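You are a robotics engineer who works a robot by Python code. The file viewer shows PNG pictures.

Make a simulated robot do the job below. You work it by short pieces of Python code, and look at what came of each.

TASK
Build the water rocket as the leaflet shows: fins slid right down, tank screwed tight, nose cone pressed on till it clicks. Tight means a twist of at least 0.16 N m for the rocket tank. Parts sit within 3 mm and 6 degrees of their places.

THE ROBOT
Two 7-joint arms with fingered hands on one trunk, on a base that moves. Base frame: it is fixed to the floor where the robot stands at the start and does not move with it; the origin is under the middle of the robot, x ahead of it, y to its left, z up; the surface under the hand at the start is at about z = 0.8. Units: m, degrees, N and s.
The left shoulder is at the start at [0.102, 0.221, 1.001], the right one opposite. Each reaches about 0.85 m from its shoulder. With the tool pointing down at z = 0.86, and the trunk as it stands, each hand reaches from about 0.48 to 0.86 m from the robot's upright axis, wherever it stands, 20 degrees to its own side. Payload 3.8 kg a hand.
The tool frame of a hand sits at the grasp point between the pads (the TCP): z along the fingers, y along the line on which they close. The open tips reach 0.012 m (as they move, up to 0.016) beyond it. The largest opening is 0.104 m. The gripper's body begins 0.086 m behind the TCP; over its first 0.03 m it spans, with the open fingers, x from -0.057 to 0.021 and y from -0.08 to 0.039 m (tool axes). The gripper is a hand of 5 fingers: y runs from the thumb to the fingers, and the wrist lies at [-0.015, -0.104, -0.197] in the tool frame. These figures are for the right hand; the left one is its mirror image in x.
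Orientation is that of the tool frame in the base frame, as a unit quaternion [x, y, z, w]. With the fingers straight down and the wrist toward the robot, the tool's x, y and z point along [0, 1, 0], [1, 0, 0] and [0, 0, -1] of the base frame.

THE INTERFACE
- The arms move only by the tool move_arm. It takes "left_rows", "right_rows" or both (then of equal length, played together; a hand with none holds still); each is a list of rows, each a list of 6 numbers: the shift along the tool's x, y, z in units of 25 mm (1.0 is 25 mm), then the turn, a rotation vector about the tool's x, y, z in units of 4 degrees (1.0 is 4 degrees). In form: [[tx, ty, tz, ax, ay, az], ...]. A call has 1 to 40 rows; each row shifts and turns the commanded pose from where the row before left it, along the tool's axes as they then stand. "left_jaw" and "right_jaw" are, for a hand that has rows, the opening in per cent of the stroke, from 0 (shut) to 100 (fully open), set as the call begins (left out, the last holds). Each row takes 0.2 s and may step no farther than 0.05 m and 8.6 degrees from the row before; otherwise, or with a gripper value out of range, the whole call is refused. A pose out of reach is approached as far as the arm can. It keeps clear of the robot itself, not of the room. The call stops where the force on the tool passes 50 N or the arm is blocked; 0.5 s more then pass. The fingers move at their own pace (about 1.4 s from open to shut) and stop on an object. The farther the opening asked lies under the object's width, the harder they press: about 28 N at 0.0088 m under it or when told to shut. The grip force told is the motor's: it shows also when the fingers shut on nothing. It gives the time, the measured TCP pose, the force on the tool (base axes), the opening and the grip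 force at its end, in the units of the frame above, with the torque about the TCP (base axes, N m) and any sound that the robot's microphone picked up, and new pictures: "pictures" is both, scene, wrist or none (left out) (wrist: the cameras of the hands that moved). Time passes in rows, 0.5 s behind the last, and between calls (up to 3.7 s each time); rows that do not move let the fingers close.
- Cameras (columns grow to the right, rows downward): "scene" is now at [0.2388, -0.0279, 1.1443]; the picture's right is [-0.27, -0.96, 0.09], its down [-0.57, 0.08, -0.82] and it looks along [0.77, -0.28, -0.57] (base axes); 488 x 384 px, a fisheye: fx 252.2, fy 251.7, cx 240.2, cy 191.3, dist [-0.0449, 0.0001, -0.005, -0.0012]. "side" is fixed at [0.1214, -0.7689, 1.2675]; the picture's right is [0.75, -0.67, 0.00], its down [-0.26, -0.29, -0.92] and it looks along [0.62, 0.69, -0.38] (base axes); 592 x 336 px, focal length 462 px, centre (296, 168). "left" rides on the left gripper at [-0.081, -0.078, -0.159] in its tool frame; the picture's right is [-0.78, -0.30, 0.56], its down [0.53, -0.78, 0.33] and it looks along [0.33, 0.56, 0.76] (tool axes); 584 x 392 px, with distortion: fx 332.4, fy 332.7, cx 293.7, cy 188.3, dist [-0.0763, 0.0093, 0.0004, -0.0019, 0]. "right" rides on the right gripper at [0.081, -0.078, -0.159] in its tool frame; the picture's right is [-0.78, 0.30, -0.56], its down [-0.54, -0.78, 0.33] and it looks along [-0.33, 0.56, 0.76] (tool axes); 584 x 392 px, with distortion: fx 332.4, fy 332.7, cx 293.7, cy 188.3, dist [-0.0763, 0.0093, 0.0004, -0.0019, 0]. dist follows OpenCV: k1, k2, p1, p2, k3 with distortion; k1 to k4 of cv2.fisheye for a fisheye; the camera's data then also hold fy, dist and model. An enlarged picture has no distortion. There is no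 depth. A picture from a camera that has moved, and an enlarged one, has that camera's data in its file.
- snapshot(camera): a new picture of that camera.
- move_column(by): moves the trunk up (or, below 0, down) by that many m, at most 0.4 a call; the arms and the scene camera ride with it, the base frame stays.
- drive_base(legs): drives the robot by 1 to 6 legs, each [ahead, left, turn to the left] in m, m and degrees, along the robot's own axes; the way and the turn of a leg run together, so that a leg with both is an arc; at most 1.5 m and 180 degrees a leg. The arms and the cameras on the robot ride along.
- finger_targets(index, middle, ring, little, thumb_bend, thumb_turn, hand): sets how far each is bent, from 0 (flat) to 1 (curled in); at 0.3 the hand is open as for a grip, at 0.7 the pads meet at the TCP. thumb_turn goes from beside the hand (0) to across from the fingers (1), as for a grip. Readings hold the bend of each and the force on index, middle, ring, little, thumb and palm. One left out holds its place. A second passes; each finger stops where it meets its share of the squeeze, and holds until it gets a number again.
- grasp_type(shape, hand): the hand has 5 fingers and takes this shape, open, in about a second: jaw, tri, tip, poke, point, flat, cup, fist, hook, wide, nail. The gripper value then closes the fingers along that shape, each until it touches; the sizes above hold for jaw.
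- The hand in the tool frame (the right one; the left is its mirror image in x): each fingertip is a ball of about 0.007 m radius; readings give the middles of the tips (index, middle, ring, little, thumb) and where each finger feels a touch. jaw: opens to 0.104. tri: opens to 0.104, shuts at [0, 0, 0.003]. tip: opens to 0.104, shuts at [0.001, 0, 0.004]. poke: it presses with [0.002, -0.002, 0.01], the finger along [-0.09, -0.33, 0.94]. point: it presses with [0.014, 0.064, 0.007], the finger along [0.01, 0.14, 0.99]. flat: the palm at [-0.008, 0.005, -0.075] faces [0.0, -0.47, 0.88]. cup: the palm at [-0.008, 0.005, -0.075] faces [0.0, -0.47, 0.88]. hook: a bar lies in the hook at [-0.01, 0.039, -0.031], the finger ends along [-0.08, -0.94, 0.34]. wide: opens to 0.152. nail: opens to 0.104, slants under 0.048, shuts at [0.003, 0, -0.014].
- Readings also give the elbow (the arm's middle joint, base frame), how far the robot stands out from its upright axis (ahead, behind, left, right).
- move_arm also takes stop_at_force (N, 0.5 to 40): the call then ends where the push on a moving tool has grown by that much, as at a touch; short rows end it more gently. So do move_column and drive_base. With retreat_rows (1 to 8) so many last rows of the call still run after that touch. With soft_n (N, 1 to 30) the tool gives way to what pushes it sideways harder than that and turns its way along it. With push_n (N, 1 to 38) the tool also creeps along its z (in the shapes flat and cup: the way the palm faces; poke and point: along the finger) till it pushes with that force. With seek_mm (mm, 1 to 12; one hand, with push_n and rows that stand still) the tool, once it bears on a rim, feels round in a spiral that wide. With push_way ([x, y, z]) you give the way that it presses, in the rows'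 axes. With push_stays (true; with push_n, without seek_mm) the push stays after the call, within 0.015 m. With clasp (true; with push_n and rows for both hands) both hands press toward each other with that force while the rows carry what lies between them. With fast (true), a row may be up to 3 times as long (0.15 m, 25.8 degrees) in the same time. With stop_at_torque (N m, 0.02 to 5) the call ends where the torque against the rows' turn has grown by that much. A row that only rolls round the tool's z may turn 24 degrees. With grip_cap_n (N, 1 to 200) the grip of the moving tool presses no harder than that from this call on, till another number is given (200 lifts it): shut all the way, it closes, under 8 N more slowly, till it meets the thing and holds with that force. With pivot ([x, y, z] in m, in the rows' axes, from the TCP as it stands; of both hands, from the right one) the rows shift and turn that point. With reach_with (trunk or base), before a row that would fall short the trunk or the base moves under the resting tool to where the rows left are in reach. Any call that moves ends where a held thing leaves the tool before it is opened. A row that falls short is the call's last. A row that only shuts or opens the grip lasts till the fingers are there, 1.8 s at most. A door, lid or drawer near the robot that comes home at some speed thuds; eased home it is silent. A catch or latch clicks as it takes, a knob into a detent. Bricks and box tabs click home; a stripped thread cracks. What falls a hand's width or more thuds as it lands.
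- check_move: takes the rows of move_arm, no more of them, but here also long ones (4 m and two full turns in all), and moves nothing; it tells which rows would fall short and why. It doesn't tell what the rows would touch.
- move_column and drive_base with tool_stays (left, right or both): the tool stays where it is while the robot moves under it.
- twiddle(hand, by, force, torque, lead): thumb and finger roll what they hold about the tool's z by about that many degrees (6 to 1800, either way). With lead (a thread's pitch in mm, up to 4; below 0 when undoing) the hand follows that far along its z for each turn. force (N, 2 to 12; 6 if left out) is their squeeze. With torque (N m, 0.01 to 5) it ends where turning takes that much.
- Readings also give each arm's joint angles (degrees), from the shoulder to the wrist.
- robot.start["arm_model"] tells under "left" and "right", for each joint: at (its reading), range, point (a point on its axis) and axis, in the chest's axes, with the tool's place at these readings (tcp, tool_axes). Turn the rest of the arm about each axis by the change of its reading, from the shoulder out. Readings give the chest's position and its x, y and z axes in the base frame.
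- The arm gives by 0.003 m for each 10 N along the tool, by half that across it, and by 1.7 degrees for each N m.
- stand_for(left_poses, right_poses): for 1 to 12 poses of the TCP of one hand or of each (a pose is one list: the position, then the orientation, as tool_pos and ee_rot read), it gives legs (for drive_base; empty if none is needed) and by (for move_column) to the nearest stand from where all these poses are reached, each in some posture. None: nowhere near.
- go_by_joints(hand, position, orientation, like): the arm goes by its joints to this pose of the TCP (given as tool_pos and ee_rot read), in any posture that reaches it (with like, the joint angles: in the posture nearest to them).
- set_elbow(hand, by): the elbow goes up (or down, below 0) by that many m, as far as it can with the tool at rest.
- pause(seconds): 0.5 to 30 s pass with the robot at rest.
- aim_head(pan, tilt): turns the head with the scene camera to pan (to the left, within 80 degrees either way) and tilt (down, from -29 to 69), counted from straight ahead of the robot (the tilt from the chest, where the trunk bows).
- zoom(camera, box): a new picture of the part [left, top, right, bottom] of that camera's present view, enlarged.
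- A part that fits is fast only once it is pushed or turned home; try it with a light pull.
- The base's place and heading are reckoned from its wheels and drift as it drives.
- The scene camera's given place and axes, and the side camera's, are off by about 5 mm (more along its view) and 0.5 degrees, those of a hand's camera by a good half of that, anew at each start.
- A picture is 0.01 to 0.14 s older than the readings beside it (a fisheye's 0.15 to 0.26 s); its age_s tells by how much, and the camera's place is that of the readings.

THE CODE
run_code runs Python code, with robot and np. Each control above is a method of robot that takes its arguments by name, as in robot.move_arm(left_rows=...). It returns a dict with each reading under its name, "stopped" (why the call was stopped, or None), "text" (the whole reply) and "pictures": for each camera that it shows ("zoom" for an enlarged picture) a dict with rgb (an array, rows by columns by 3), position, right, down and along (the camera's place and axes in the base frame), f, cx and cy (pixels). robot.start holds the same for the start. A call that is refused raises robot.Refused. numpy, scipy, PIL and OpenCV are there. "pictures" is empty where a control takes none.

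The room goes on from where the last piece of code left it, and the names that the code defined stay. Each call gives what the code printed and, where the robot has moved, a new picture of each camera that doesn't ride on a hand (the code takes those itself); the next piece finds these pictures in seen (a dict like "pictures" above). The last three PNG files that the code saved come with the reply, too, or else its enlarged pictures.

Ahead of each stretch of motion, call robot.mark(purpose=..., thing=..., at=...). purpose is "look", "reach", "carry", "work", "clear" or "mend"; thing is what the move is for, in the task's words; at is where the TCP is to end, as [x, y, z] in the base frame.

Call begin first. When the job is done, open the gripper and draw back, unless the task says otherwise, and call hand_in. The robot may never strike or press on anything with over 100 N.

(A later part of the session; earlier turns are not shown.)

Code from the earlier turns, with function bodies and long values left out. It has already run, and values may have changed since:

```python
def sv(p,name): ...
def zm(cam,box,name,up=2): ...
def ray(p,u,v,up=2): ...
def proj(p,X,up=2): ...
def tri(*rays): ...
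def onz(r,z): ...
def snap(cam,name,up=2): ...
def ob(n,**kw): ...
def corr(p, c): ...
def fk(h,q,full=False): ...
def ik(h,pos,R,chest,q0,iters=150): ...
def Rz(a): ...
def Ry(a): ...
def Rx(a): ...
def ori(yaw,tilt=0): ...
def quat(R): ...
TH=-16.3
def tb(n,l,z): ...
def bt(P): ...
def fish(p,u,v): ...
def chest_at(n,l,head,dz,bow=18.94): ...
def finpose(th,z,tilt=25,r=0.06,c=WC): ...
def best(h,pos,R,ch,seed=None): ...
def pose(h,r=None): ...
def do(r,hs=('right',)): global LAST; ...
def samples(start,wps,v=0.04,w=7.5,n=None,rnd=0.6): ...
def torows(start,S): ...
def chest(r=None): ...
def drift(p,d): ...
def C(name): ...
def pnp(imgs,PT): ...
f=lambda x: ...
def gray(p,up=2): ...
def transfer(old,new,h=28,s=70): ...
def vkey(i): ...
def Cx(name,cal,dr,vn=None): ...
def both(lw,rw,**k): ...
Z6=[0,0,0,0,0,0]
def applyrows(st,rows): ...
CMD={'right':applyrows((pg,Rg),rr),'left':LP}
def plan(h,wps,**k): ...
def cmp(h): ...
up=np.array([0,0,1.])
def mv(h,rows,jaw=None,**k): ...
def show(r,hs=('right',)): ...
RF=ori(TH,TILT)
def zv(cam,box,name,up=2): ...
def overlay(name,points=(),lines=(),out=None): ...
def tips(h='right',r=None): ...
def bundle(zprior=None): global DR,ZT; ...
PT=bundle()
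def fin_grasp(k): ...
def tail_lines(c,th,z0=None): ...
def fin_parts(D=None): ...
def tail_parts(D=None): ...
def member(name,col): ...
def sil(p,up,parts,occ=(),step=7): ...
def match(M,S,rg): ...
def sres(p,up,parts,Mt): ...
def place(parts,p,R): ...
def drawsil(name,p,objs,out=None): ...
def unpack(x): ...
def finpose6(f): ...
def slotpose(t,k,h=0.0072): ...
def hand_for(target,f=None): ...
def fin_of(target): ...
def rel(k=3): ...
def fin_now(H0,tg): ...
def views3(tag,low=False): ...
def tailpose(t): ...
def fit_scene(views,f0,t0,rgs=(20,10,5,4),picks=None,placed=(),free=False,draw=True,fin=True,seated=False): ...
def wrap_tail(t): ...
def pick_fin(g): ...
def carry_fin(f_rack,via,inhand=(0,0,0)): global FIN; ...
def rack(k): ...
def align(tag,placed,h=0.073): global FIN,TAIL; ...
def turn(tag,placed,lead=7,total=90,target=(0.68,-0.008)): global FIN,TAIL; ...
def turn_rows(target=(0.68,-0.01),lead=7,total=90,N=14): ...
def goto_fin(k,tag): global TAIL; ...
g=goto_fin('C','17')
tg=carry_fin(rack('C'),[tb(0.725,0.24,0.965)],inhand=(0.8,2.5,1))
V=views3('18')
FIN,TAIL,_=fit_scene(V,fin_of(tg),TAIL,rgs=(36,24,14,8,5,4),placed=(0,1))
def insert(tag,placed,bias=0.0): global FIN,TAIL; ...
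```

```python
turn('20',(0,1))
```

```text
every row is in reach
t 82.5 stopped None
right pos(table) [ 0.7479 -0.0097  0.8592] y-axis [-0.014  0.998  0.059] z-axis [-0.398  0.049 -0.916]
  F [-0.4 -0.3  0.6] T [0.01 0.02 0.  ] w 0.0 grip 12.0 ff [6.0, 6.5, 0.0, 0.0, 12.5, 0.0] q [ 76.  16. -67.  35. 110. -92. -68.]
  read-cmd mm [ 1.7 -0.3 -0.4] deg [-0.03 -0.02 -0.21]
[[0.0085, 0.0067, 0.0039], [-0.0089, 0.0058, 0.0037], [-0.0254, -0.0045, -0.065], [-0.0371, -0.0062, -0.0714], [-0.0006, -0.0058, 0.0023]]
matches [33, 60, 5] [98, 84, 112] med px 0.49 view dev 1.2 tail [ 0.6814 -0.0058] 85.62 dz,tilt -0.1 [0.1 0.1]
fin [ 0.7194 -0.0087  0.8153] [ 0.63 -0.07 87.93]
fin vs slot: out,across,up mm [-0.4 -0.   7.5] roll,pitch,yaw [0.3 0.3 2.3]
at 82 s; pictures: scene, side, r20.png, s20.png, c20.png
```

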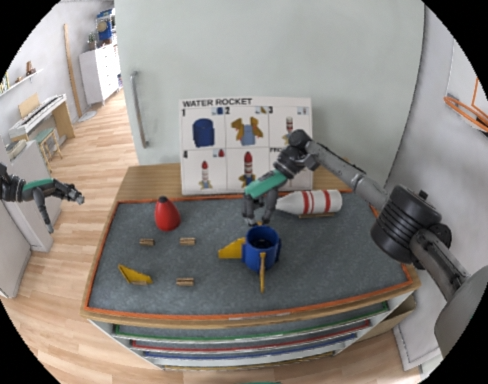

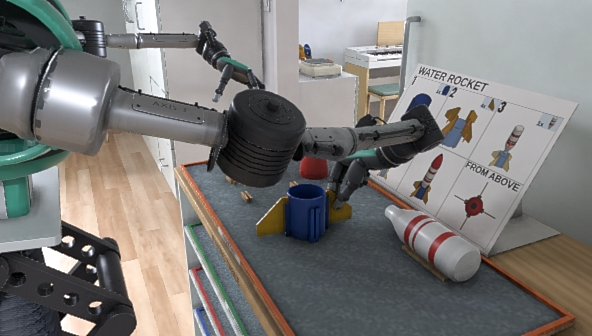

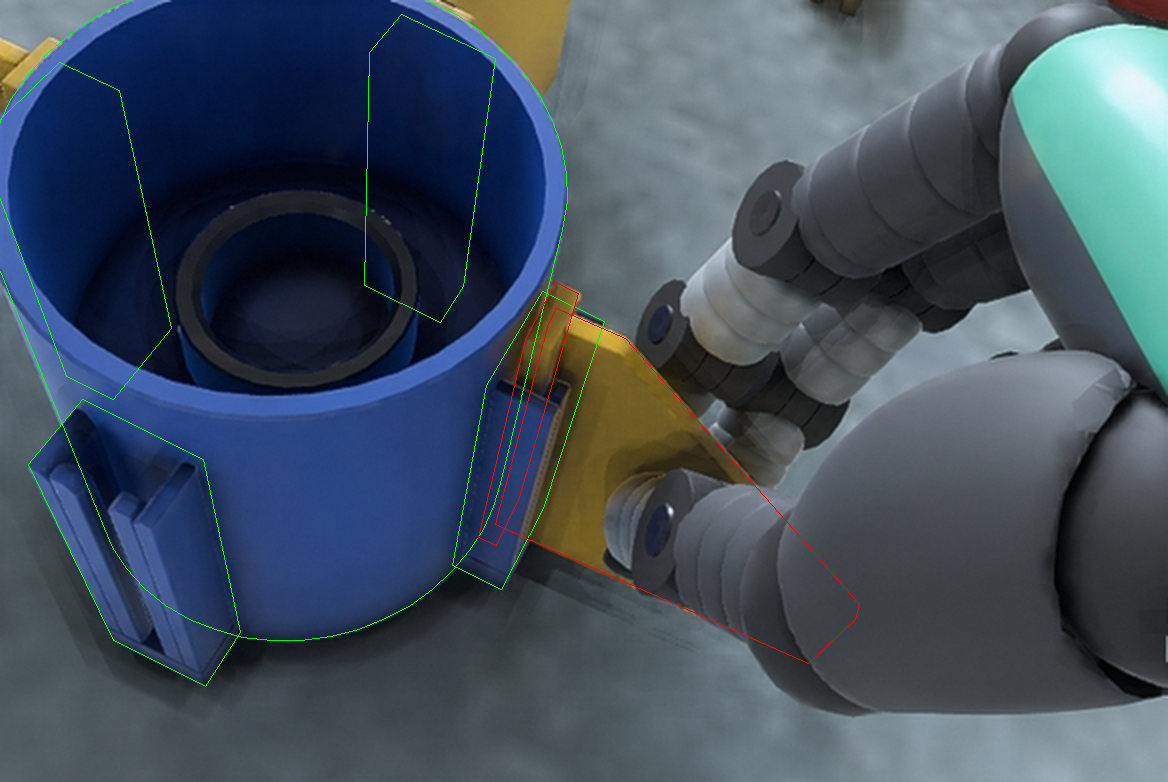

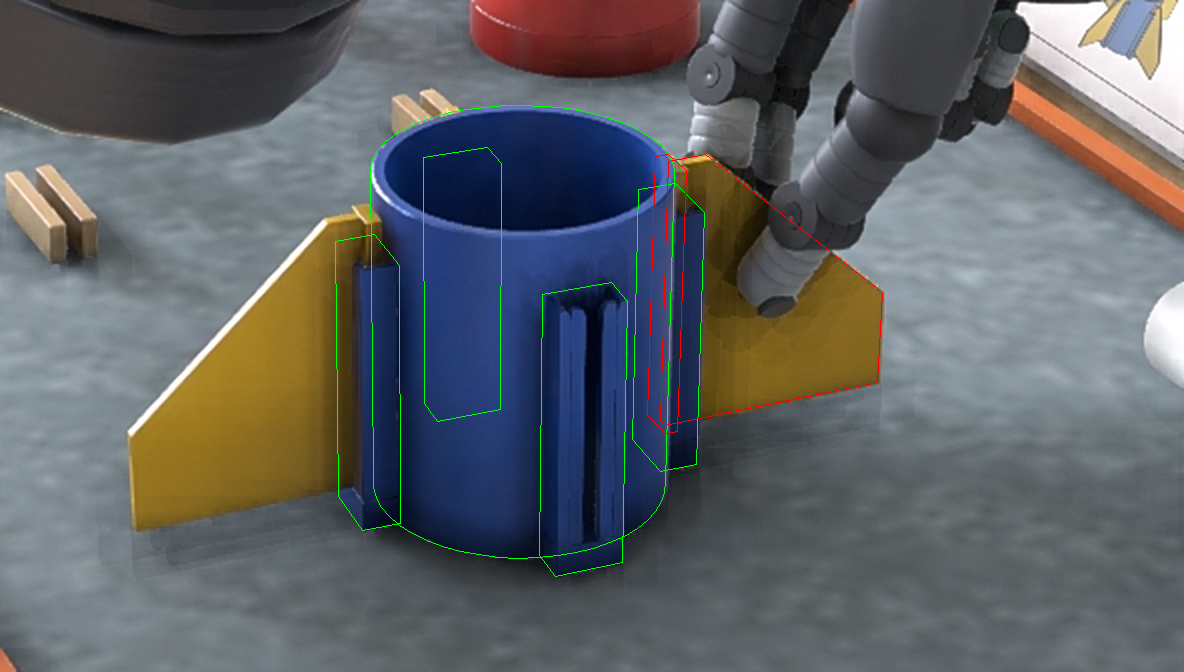

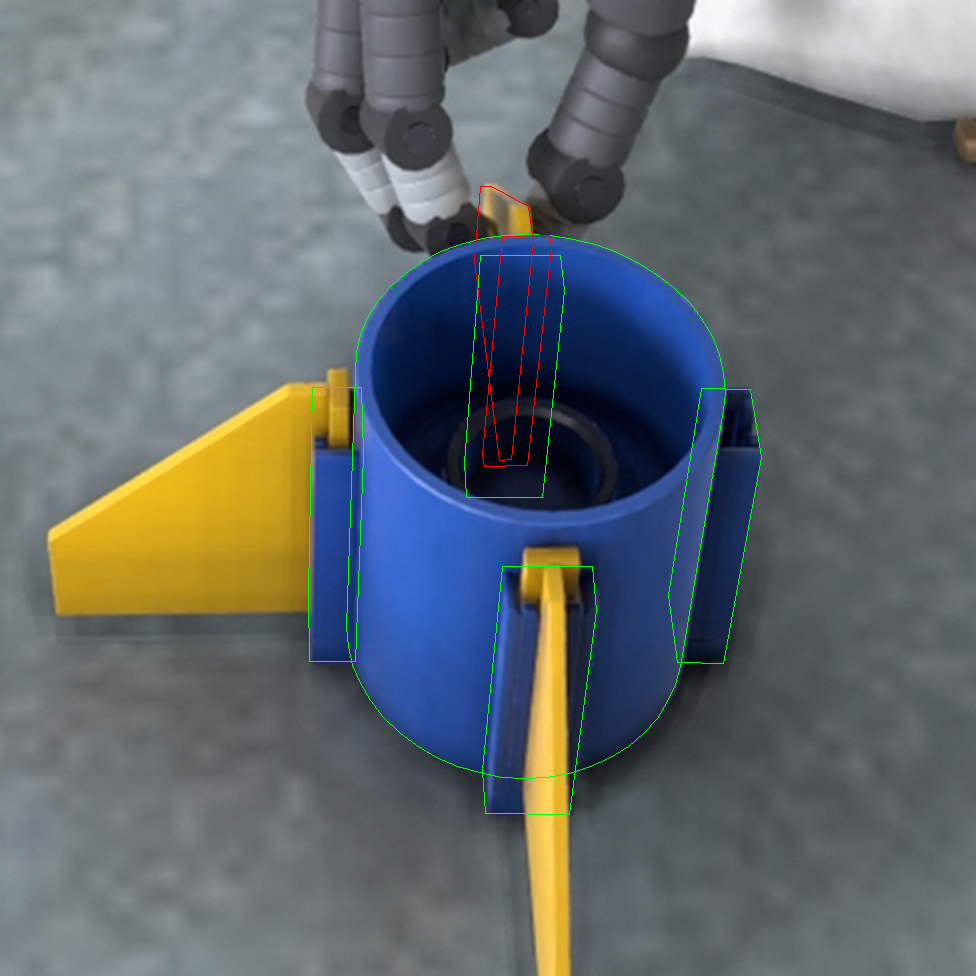

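```python
g=goto_fin('A','21')
```

```text
every row is in reach
t 87.9 stopped None
right pos(table) [0.6255 0.2855 0.8932] y-axis [ 1.    -0.003 -0.002] z-axis [-0.     0.425 -0.905]
  F [ 0.  -0.4 -0.1] T [ 0.01 -0.01  0.05] w 0.0291 grip 0.0 ff [0.0, 0.1, 0.1, 0.1, 0.0, 0.0] q [ 71.   6. -86. 100.  26. -77. 105.]
  read-cmd mm [ 1.7 -0.  -2.8] deg [ 0.16  0.09 -0.17]
[[0.009, 0.0217, 0.0039], [-0.0086, 0.0224, 0.0041], [-0.0248, -0.0071, -0.0562], [-0.0362, -0.009, -0.0617], [0.0003, -0.0236, 0.0029]]
at 88 s; pictures: scene, side, L21.png, r21.png
```

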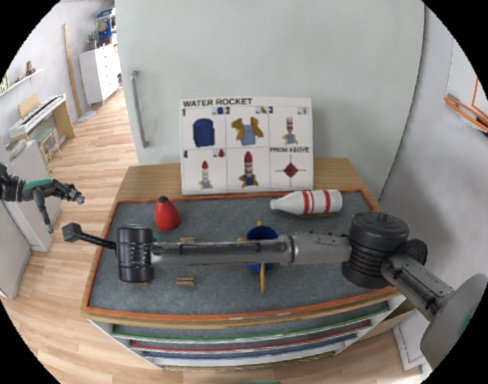

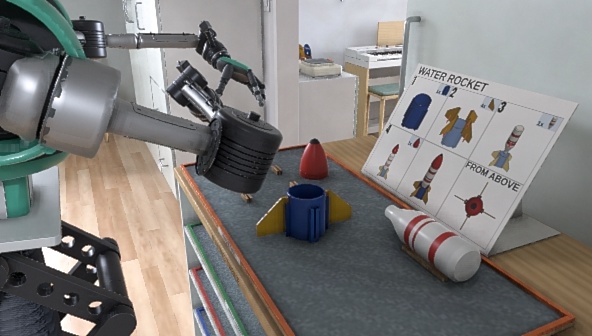

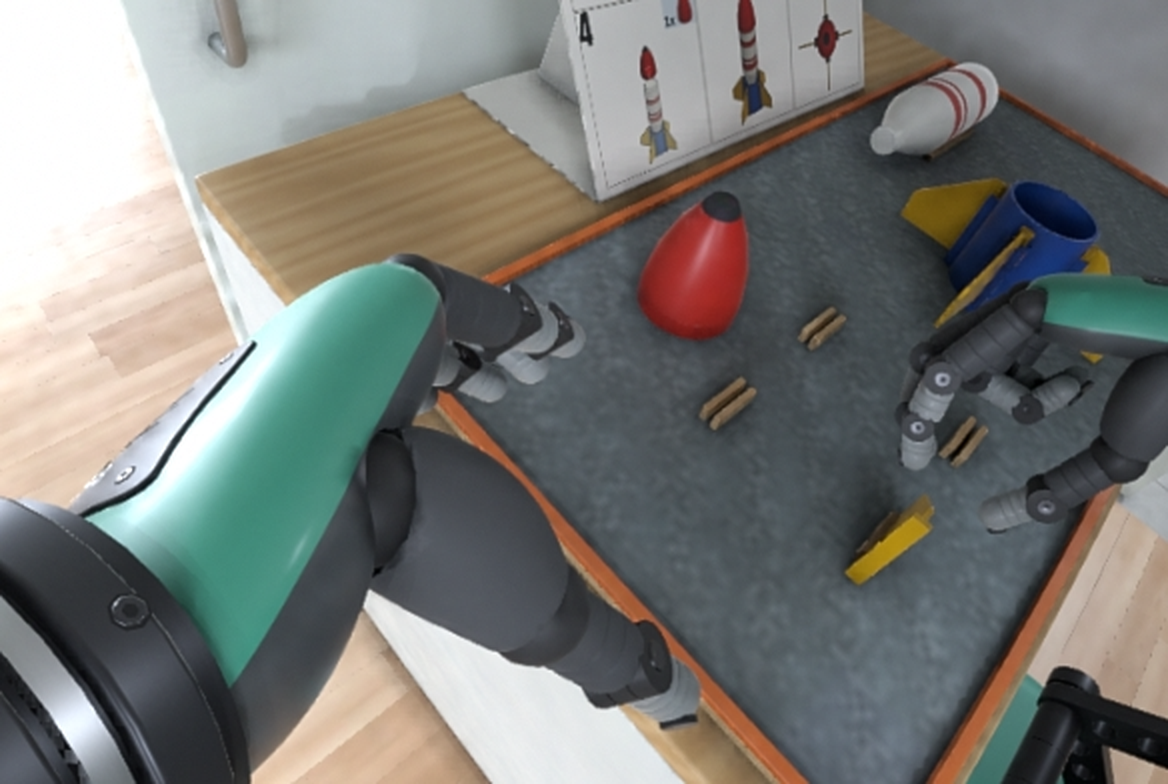

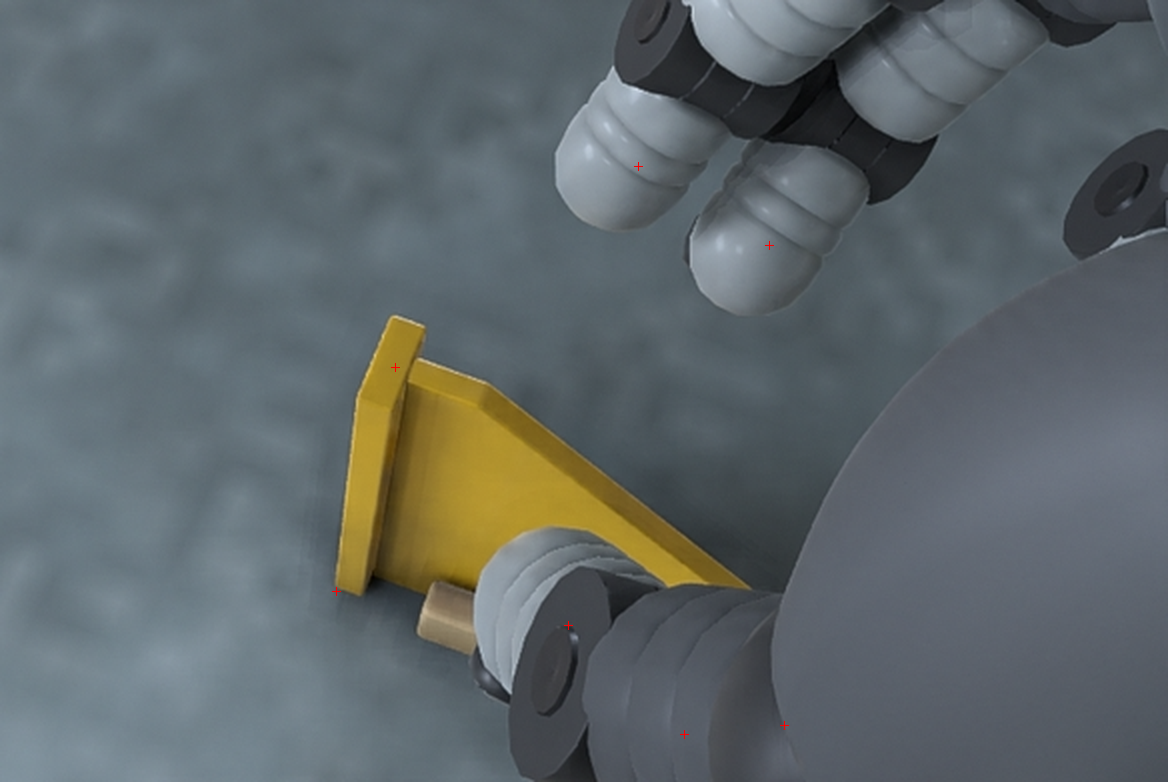

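```python
pick_fin(g+tb(0.0,-0.001,0.001))
tg=carry_fin(rack('A'),[tb(0.635,0.23,0.965)],inhand=(1.0,3.2,0))
V=views3('22')
FIN,TAIL,_=fit_scene(V,fin_of(tg),TAIL,rgs=(30,20,14,8,5,4),placed=(0,1,2)); rel()
```

```text
t 89.1 stopped None
right pos(table) [0.6253 0.2853 0.8508] y-axis [ 1.     0.002 -0.002] z-axis [-0.002  0.424 -0.906]
  F [-0.6  0.  -0.3] T [-0.04 -0.02 -0.01] w 0.0291 grip 0.1 ff [0.0, 0.0, 0.0, 0.0, 0.1, 0.0] q [ 68.   6. -90.  97.  22. -72. 107.]
  read-cmd mm [ 1.5  0.7 -1.2] deg [0.06 0.11 0.09]
t 91.4 stopped None
right pos(table) [0.6249 0.2855 0.8508] y-axis [1.    0.001 0.001] z-axis [ 0.     0.424 -0.906]
  F [ 1.1  0.1 -0.2] T [-0.   -0.06  0.03] w 0.0002 grip 12.2 ff [5.0, 6.9, 0.0, 0.1, 10.7, 0.0] q [ 68.   6. -90.  98.  21. -72. 107.]
  read-cmd mm [ 1.1  0.9 -1.2] deg [ 0.08 -0.05  0.05]
[[0.0089, 0.0053, 0.0031], [-0.0099, 0.0052, 0.0038], [-0.0239, -0.007, -0.0619], [-0.0364, -0.0077, -0.0675], [0.0007, -0.0083, 0.0036]]
t 95.3 stopped None
right pos(table) [ 0.6755 -0.0741  0.9262] y-axis [ 0.995 -0.082  0.061] z-axis [ 0.089  0.4   -0.912]
  F [0.5 0.7 0.3] T [ 0.01  0.01 -0.02] w 0.0002 grip 11.8 ff [5.2, 5.5, 0.1, 0.0, 10.7, 0.0] q [ 65.  74. -72. 130.  44. -50.  81.]
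  read-cmd mm [-1.   0.5 -1.3] deg [-0.04 -0.3  -0.34]
[[0.0086, 0.005, 0.0042], [-0.0099, 0.0042, 0.0045], [-0.0257, -0.0044, -0.0652], [-0.0373, -0.0062, -0.0711], [-0.0002, -0.0075, 0.0033]]
matches [109, 82, 162] [86, 25, 85] med px 0.41 view dev 0.9 tail [ 0.6823 -0.0037] -3.93 dz,tilt -0.0 [ 0. -0.]
fin [ 0.6768 -0.048   0.8839] [-0.63 -0.98 -4.83]
fin vs slot: out,across,up mm [ 6.2 -2.4 76. ] roll,pitch,yaw [ 1.  -0.6 -0.9]
at 95 s; pictures: scene, side, r22.png, s22.png, c22.png
```

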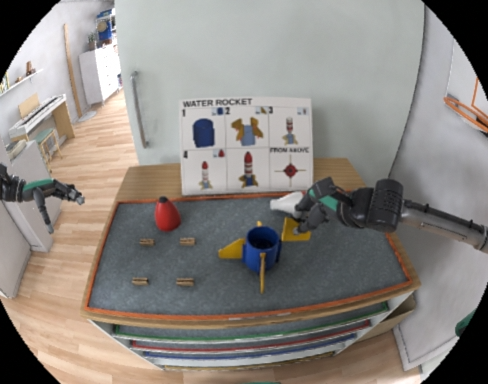

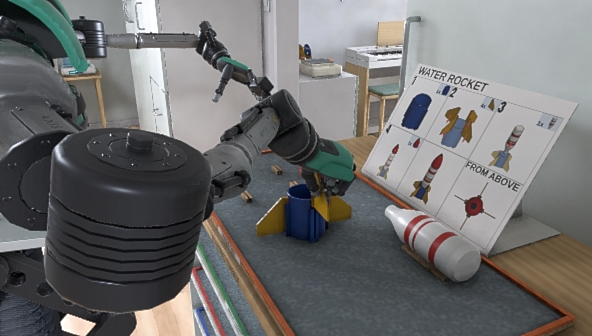

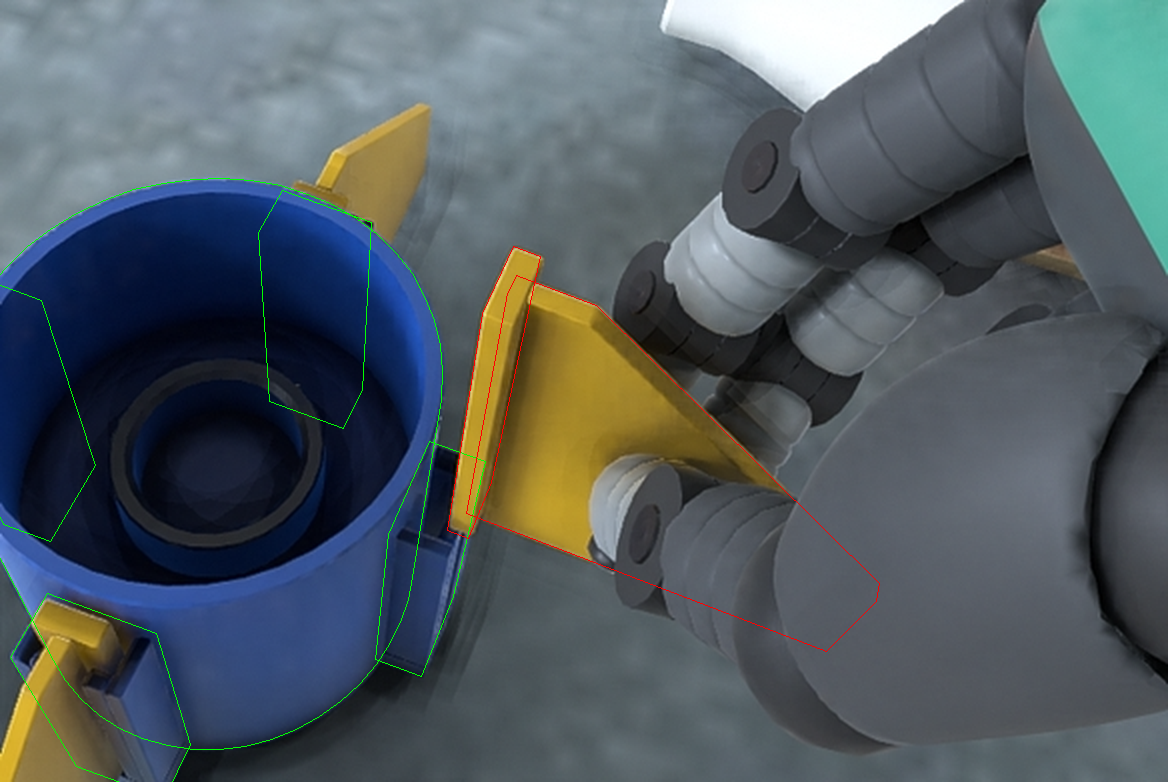

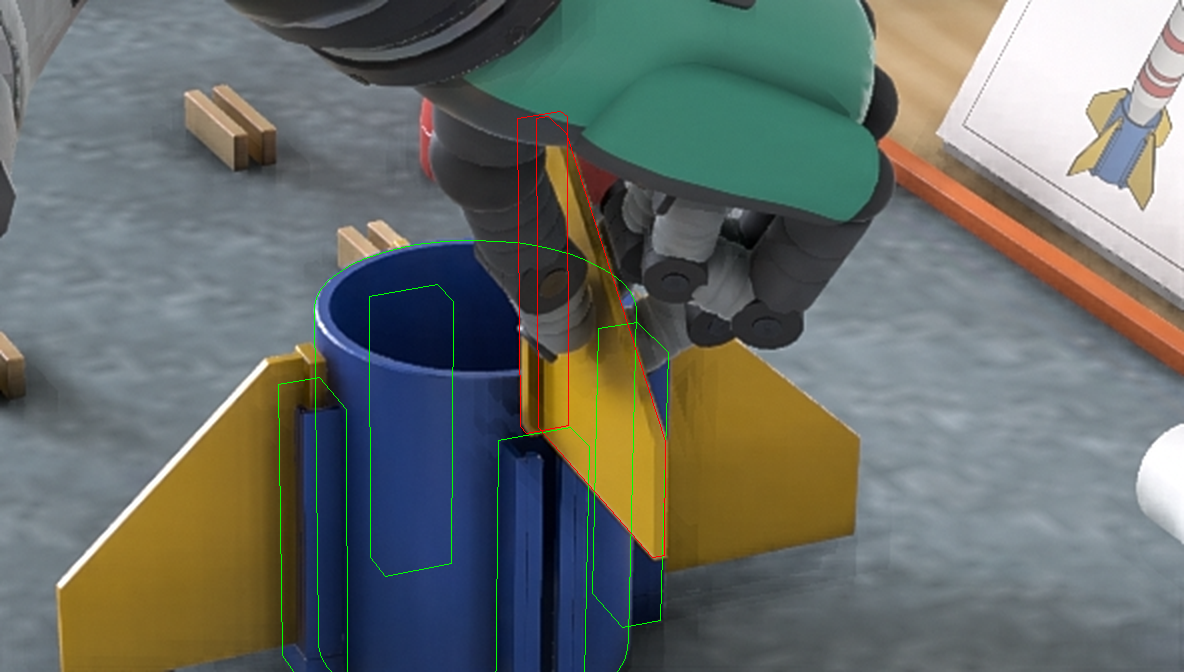

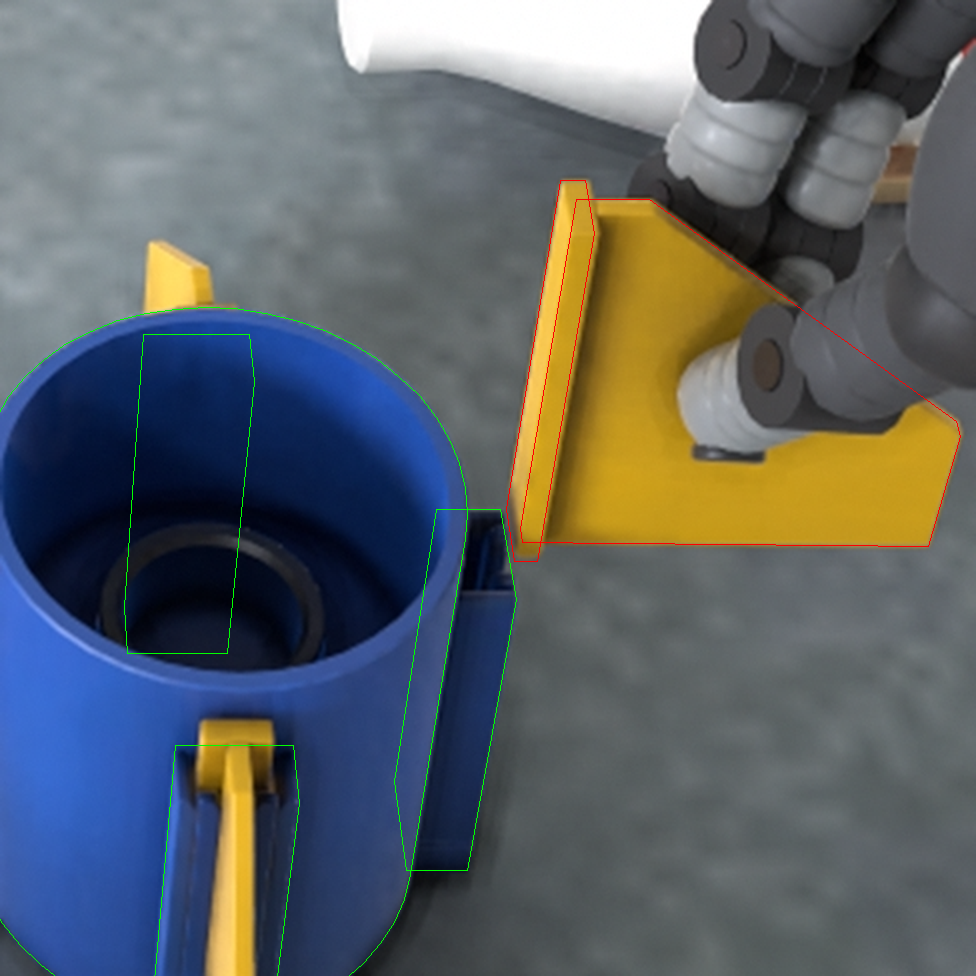

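```python
def insert(tag,placed,bias=0.0):
    global FIN,TAIL
    h=0.073; tg=slotpose(TAIL,3,h); tg=(tg[0]+tg[1]@np.array([0.0002,bias,0]),tg[1]); H=hand_for(tg); D=h-0.0078+0.001
    robot.mark(purpose='work',thing='fin',at=list(H[0]-D*up))
    d=np.r_[0.0015,0.004,0.008,0.012,np.linspace(0.017,D-0.006,10),D-0.003,D-0.001,D]
    r=mv('right',torows(CMD['right'],samples(CMD['right'],[H],n=3)+[(H[0]-a*up,H[1]) for a in d]),stop_at_force=3); print(r['right_fingertips'])
    FIN,TAIL,_=fit_scene(views3(tag,True),fin_now(H,tg),TAIL,rgs=(24,14,8,5,4),placed=placed,free=True,seated=True); rel()
insert('23',(0,1,2),bias=0.0002)
```

```text
t 97.2 stopped stopped in row 7 (right hand): the force on the tool changed by as much as was asked; the commanded pose now lies on the row's line, as far along as the tool got
right pos(table) [ 0.6823 -0.0702  0.919 ] y-axis [ 0.997 -0.065  0.044] z-axis [ 0.067  0.411 -0.909]
  F [ 0.1 -0.2  1.5] T [-0.01 -0.    0.01] w 0.0002 grip 12.5 ff [4.9, 5.7, 0.0, 0.1, 10.7, 0.1] q [ 64.  72. -72. 128.  45. -49.  80.]
  read-cmd mm [ 1.6 -1.  -0. ] deg [-0.13 -0.3  -0.26]
[[0.0084, 0.0049, 0.0042], [-0.0099, 0.0042, 0.0045], [-0.0257, -0.0044, -0.0652], [-0.0373, -0.0062, -0.0711], [-0.0002, -0.0075, 0.0033]]
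matches [78, 14, 139] [88, 56, 124] med px 0.52 view dev 1.1 tail [ 0.6826 -0.0035] -4.18 dz,tilt -0.2 [0.4 0.1]
fin [ 0.6819 -0.0419  0.8776] [ 2.23  0.06 -3.76]
fin vs slot: out,across,up mm [-0.5  1.9 70.1] roll,pitch,yaw [-0.   1.9  0.4]
at 97 s; pictures: scene, side, r23.png, s23.png, c23.png
```

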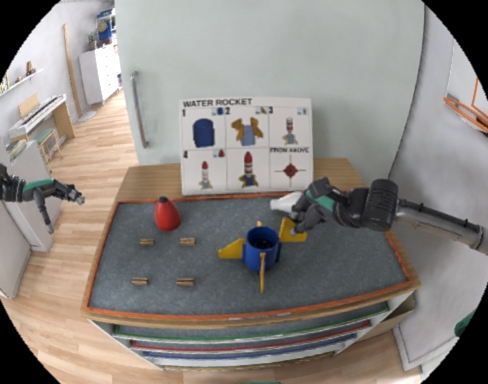

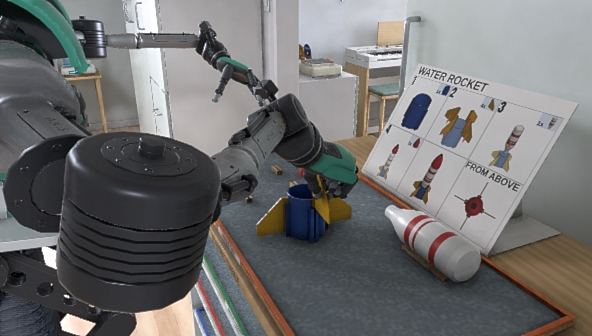

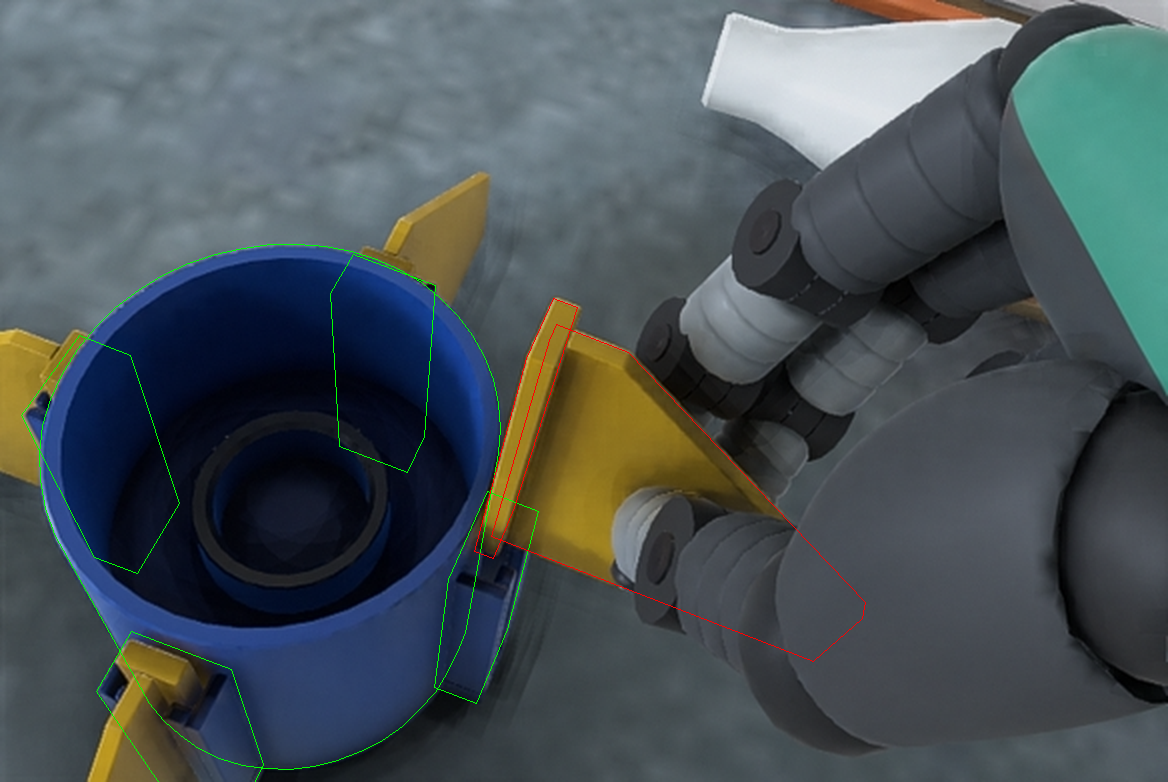

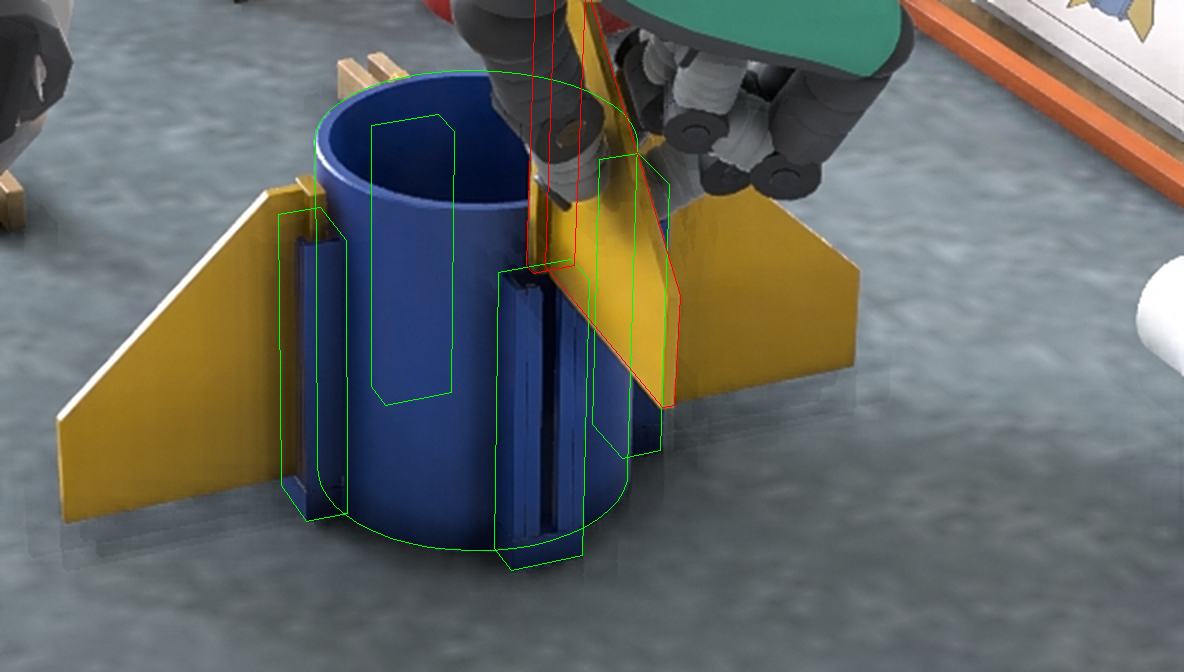

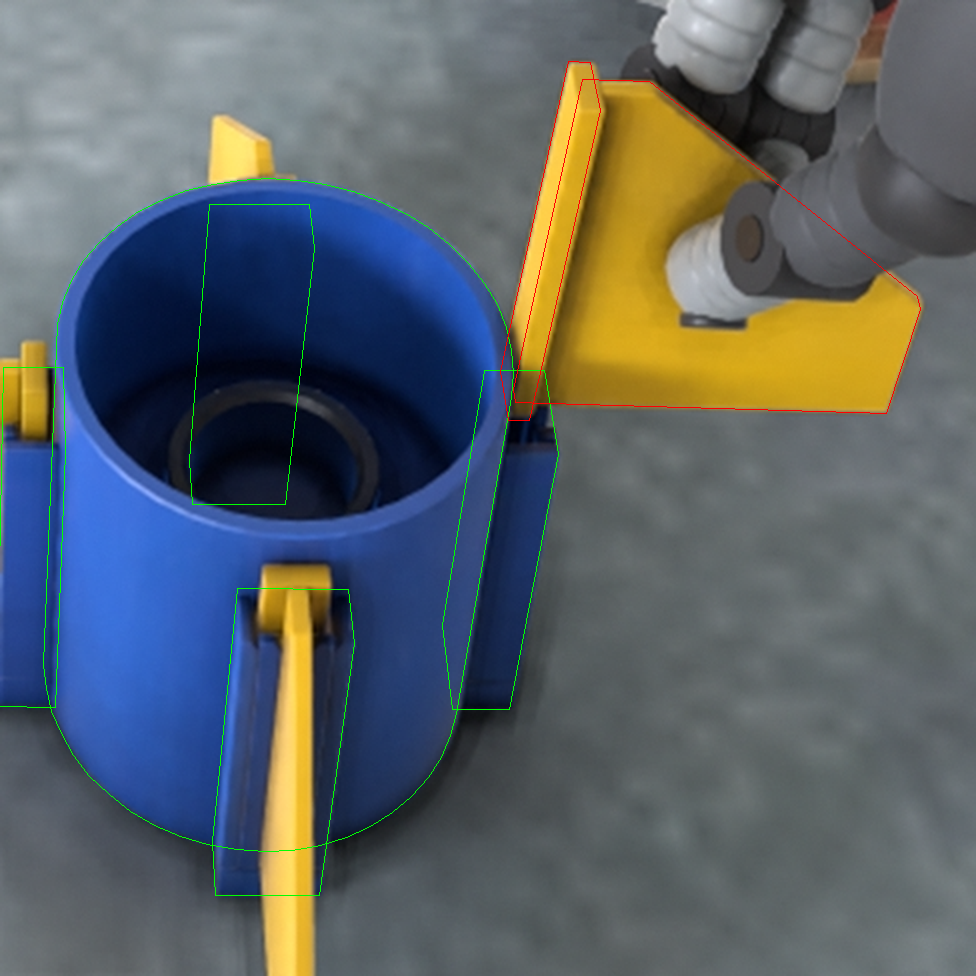

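```python
robot.mark(purpose='mend',thing='fin',at=list(CMD['right'][0]))
align('24',(0,1,2),h=0.072)
```

```text
t 98.1 stopped None
right pos(table) [ 0.6783 -0.0678  0.9225] y-axis [ 0.997 -0.067  0.041] z-axis [ 0.063  0.378 -0.924]
  F [ 0.7 -0.4 -1.1] T [0.   0.02 0.  ] w 0.0002 grip 12.1 ff [4.6, 5.7, 0.1, 0.1, 10.3, 0.0] q [ 65.  71. -71. 129.  44. -53.  80.]
  read-cmd mm [-0.3  0.3  0.7] deg [-0.3  -0.11 -0.02]
matches [111, 96, 159] [90, 24, 85] med px 0.45 view dev 1.2 tail [ 0.6836 -0.0036] -4.07 dz,tilt -0.0 [ 0. -0.]
fin [ 0.679  -0.0434  0.879 ] [-2.79  1.24 -4.51]
fin vs slot: out,across,up mm [ 1.6 -1.8 71. ] roll,pitch,yaw [-1.1 -2.8 -0.4]
at 98 s; pictures: scene, side, r24.png, s24.png, c24.png
```

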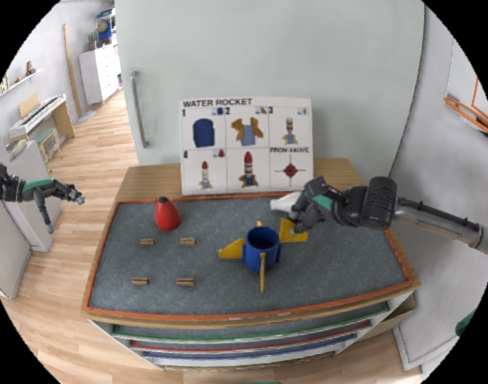

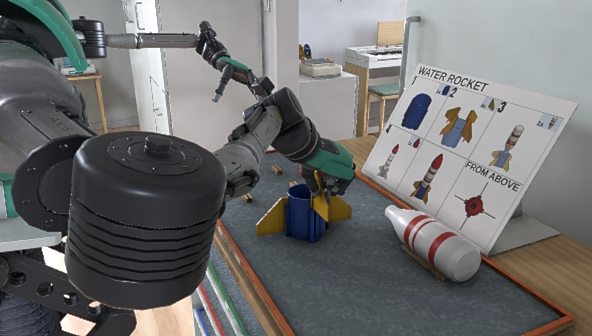

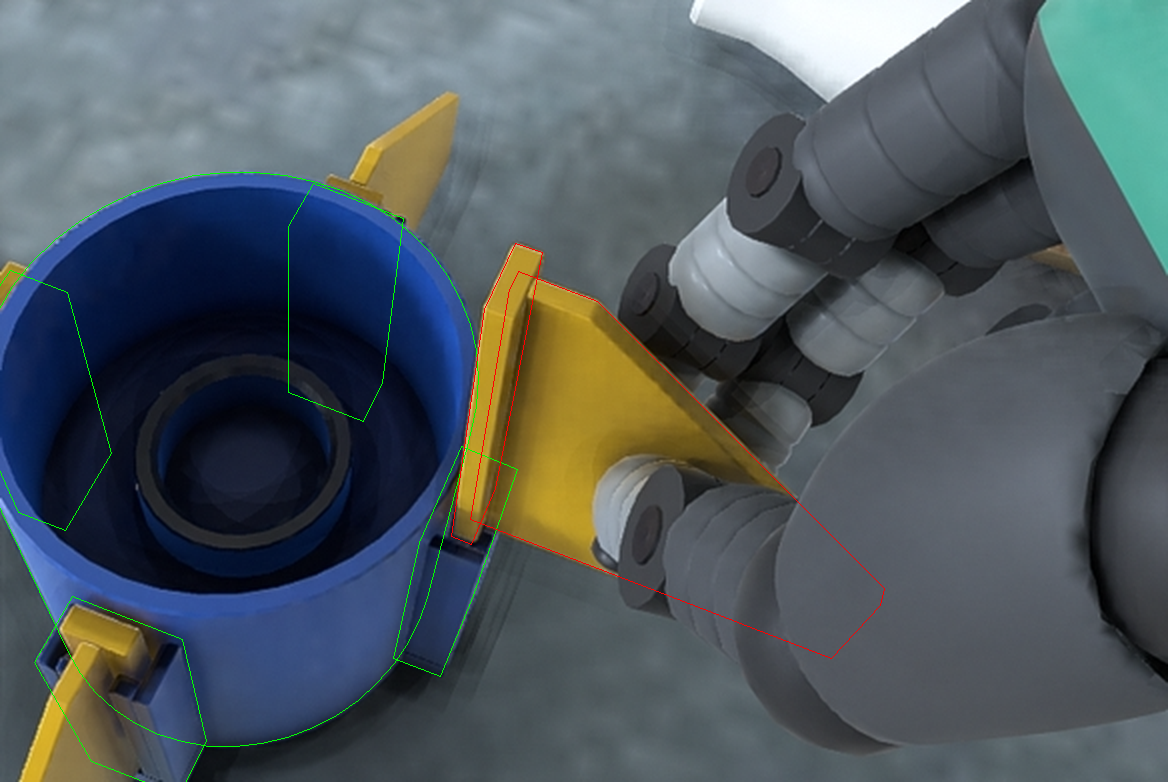

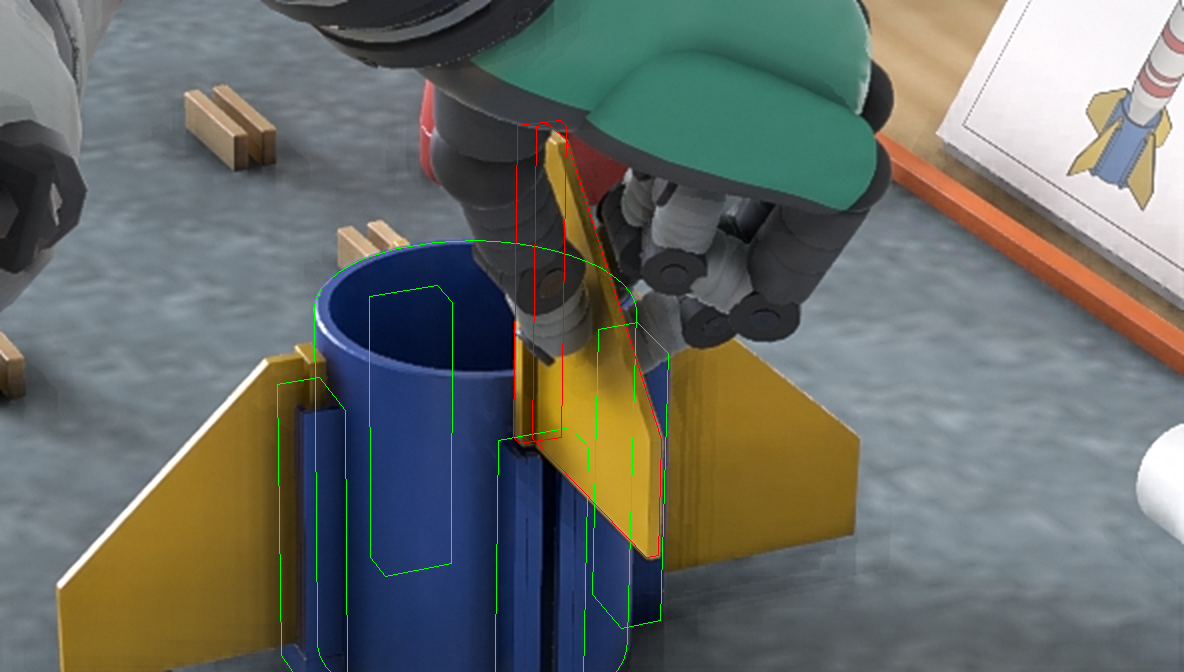

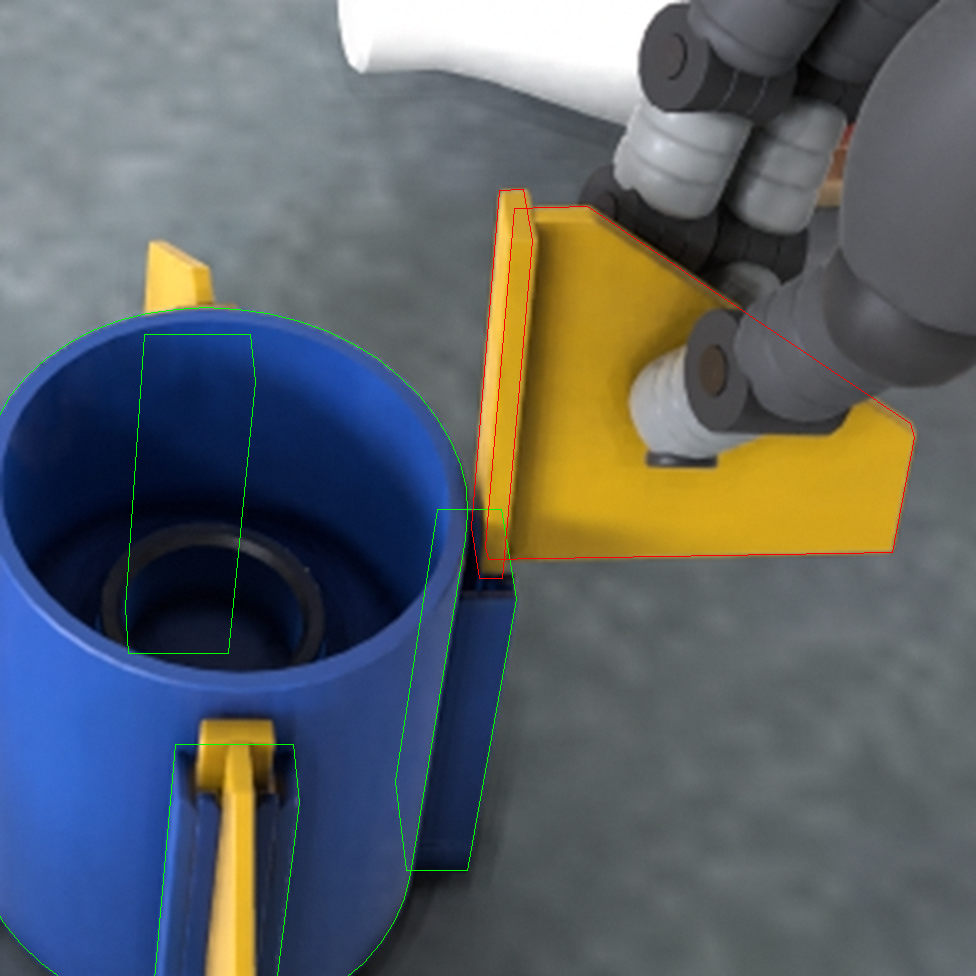

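```python
def insert(tag,placed,bias=0.0,h=0.073):
    global FIN,TAIL
    tg=slotpose(TAIL,3,h); tg=(tg[0]+tg[1]@np.array([0.0002,bias,0]),tg[1]); H=hand_for(tg); D=h-0.0078+0.001
    robot.mark(purpose='work',thing='fin',at=list(H[0]-D*up))
    d=np.r_[0.0015,0.004,0.008,0.012,np.linspace(0.017,D-0.006,10),D-0.003,D-0.001,D]
    r=mv('right',torows(CMD['right'],samples(CMD['right'],[H],n=2)+[(H[0]-a*up,H[1]) for a in d]),stop_at_force=3); print(r['right_fingertips'])
    FIN,TAIL,_=fit_scene(views3(tag,True),fin_now(H,tg),TAIL,rgs=(24,14,8,5,4),placed=placed,free=True,seated=True); rel()
insert('25',(0,1,2),bias=-0.0009,h=0.0712)
```

```text
t 102.2 stopped None
right pos(table) [ 0.679  -0.0693  0.8573] y-axis [ 0.996 -0.065  0.058] z-axis [ 0.081  0.426 -0.901]
  F [-0.6 -0.6  1.8] T [ 0.03 -0.    0.02] w 0.0002 grip 11.6 ff [4.7, 5.9, 0.0, 0.0, 10.9, 0.0] q [ 56.  70. -74. 124.  32. -42.  85.]
  read-cmd mm [ 0.2 -0.5  1. ] deg [-0.07  0.02 -0.23]
[[0.0084, 0.0049, 0.0042], [-0.0099, 0.0042, 0.0045], [-0.0257, -0.0044, -0.0652], [-0.0373, -0.0062, -0.0711], [-0.0013, -0.0078, 0.0019]]
matches [51, 45, 90] [88, 25, 122] med px 0.48 view dev 1.1 tail [ 0.6822 -0.0028] -4.36 dz,tilt 0.1 [0.4 0.1]
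fin [ 0.6789 -0.0411  0.8158] [ 0.87  0.32 -4.25]
fin vs slot: out,across,up mm [-0.  -0.3  8. ] roll,pitch,yaw [-0.2  0.5  0.1]
at 102 s; pictures: scene, side, r25.png, s25.png, c25.png
```

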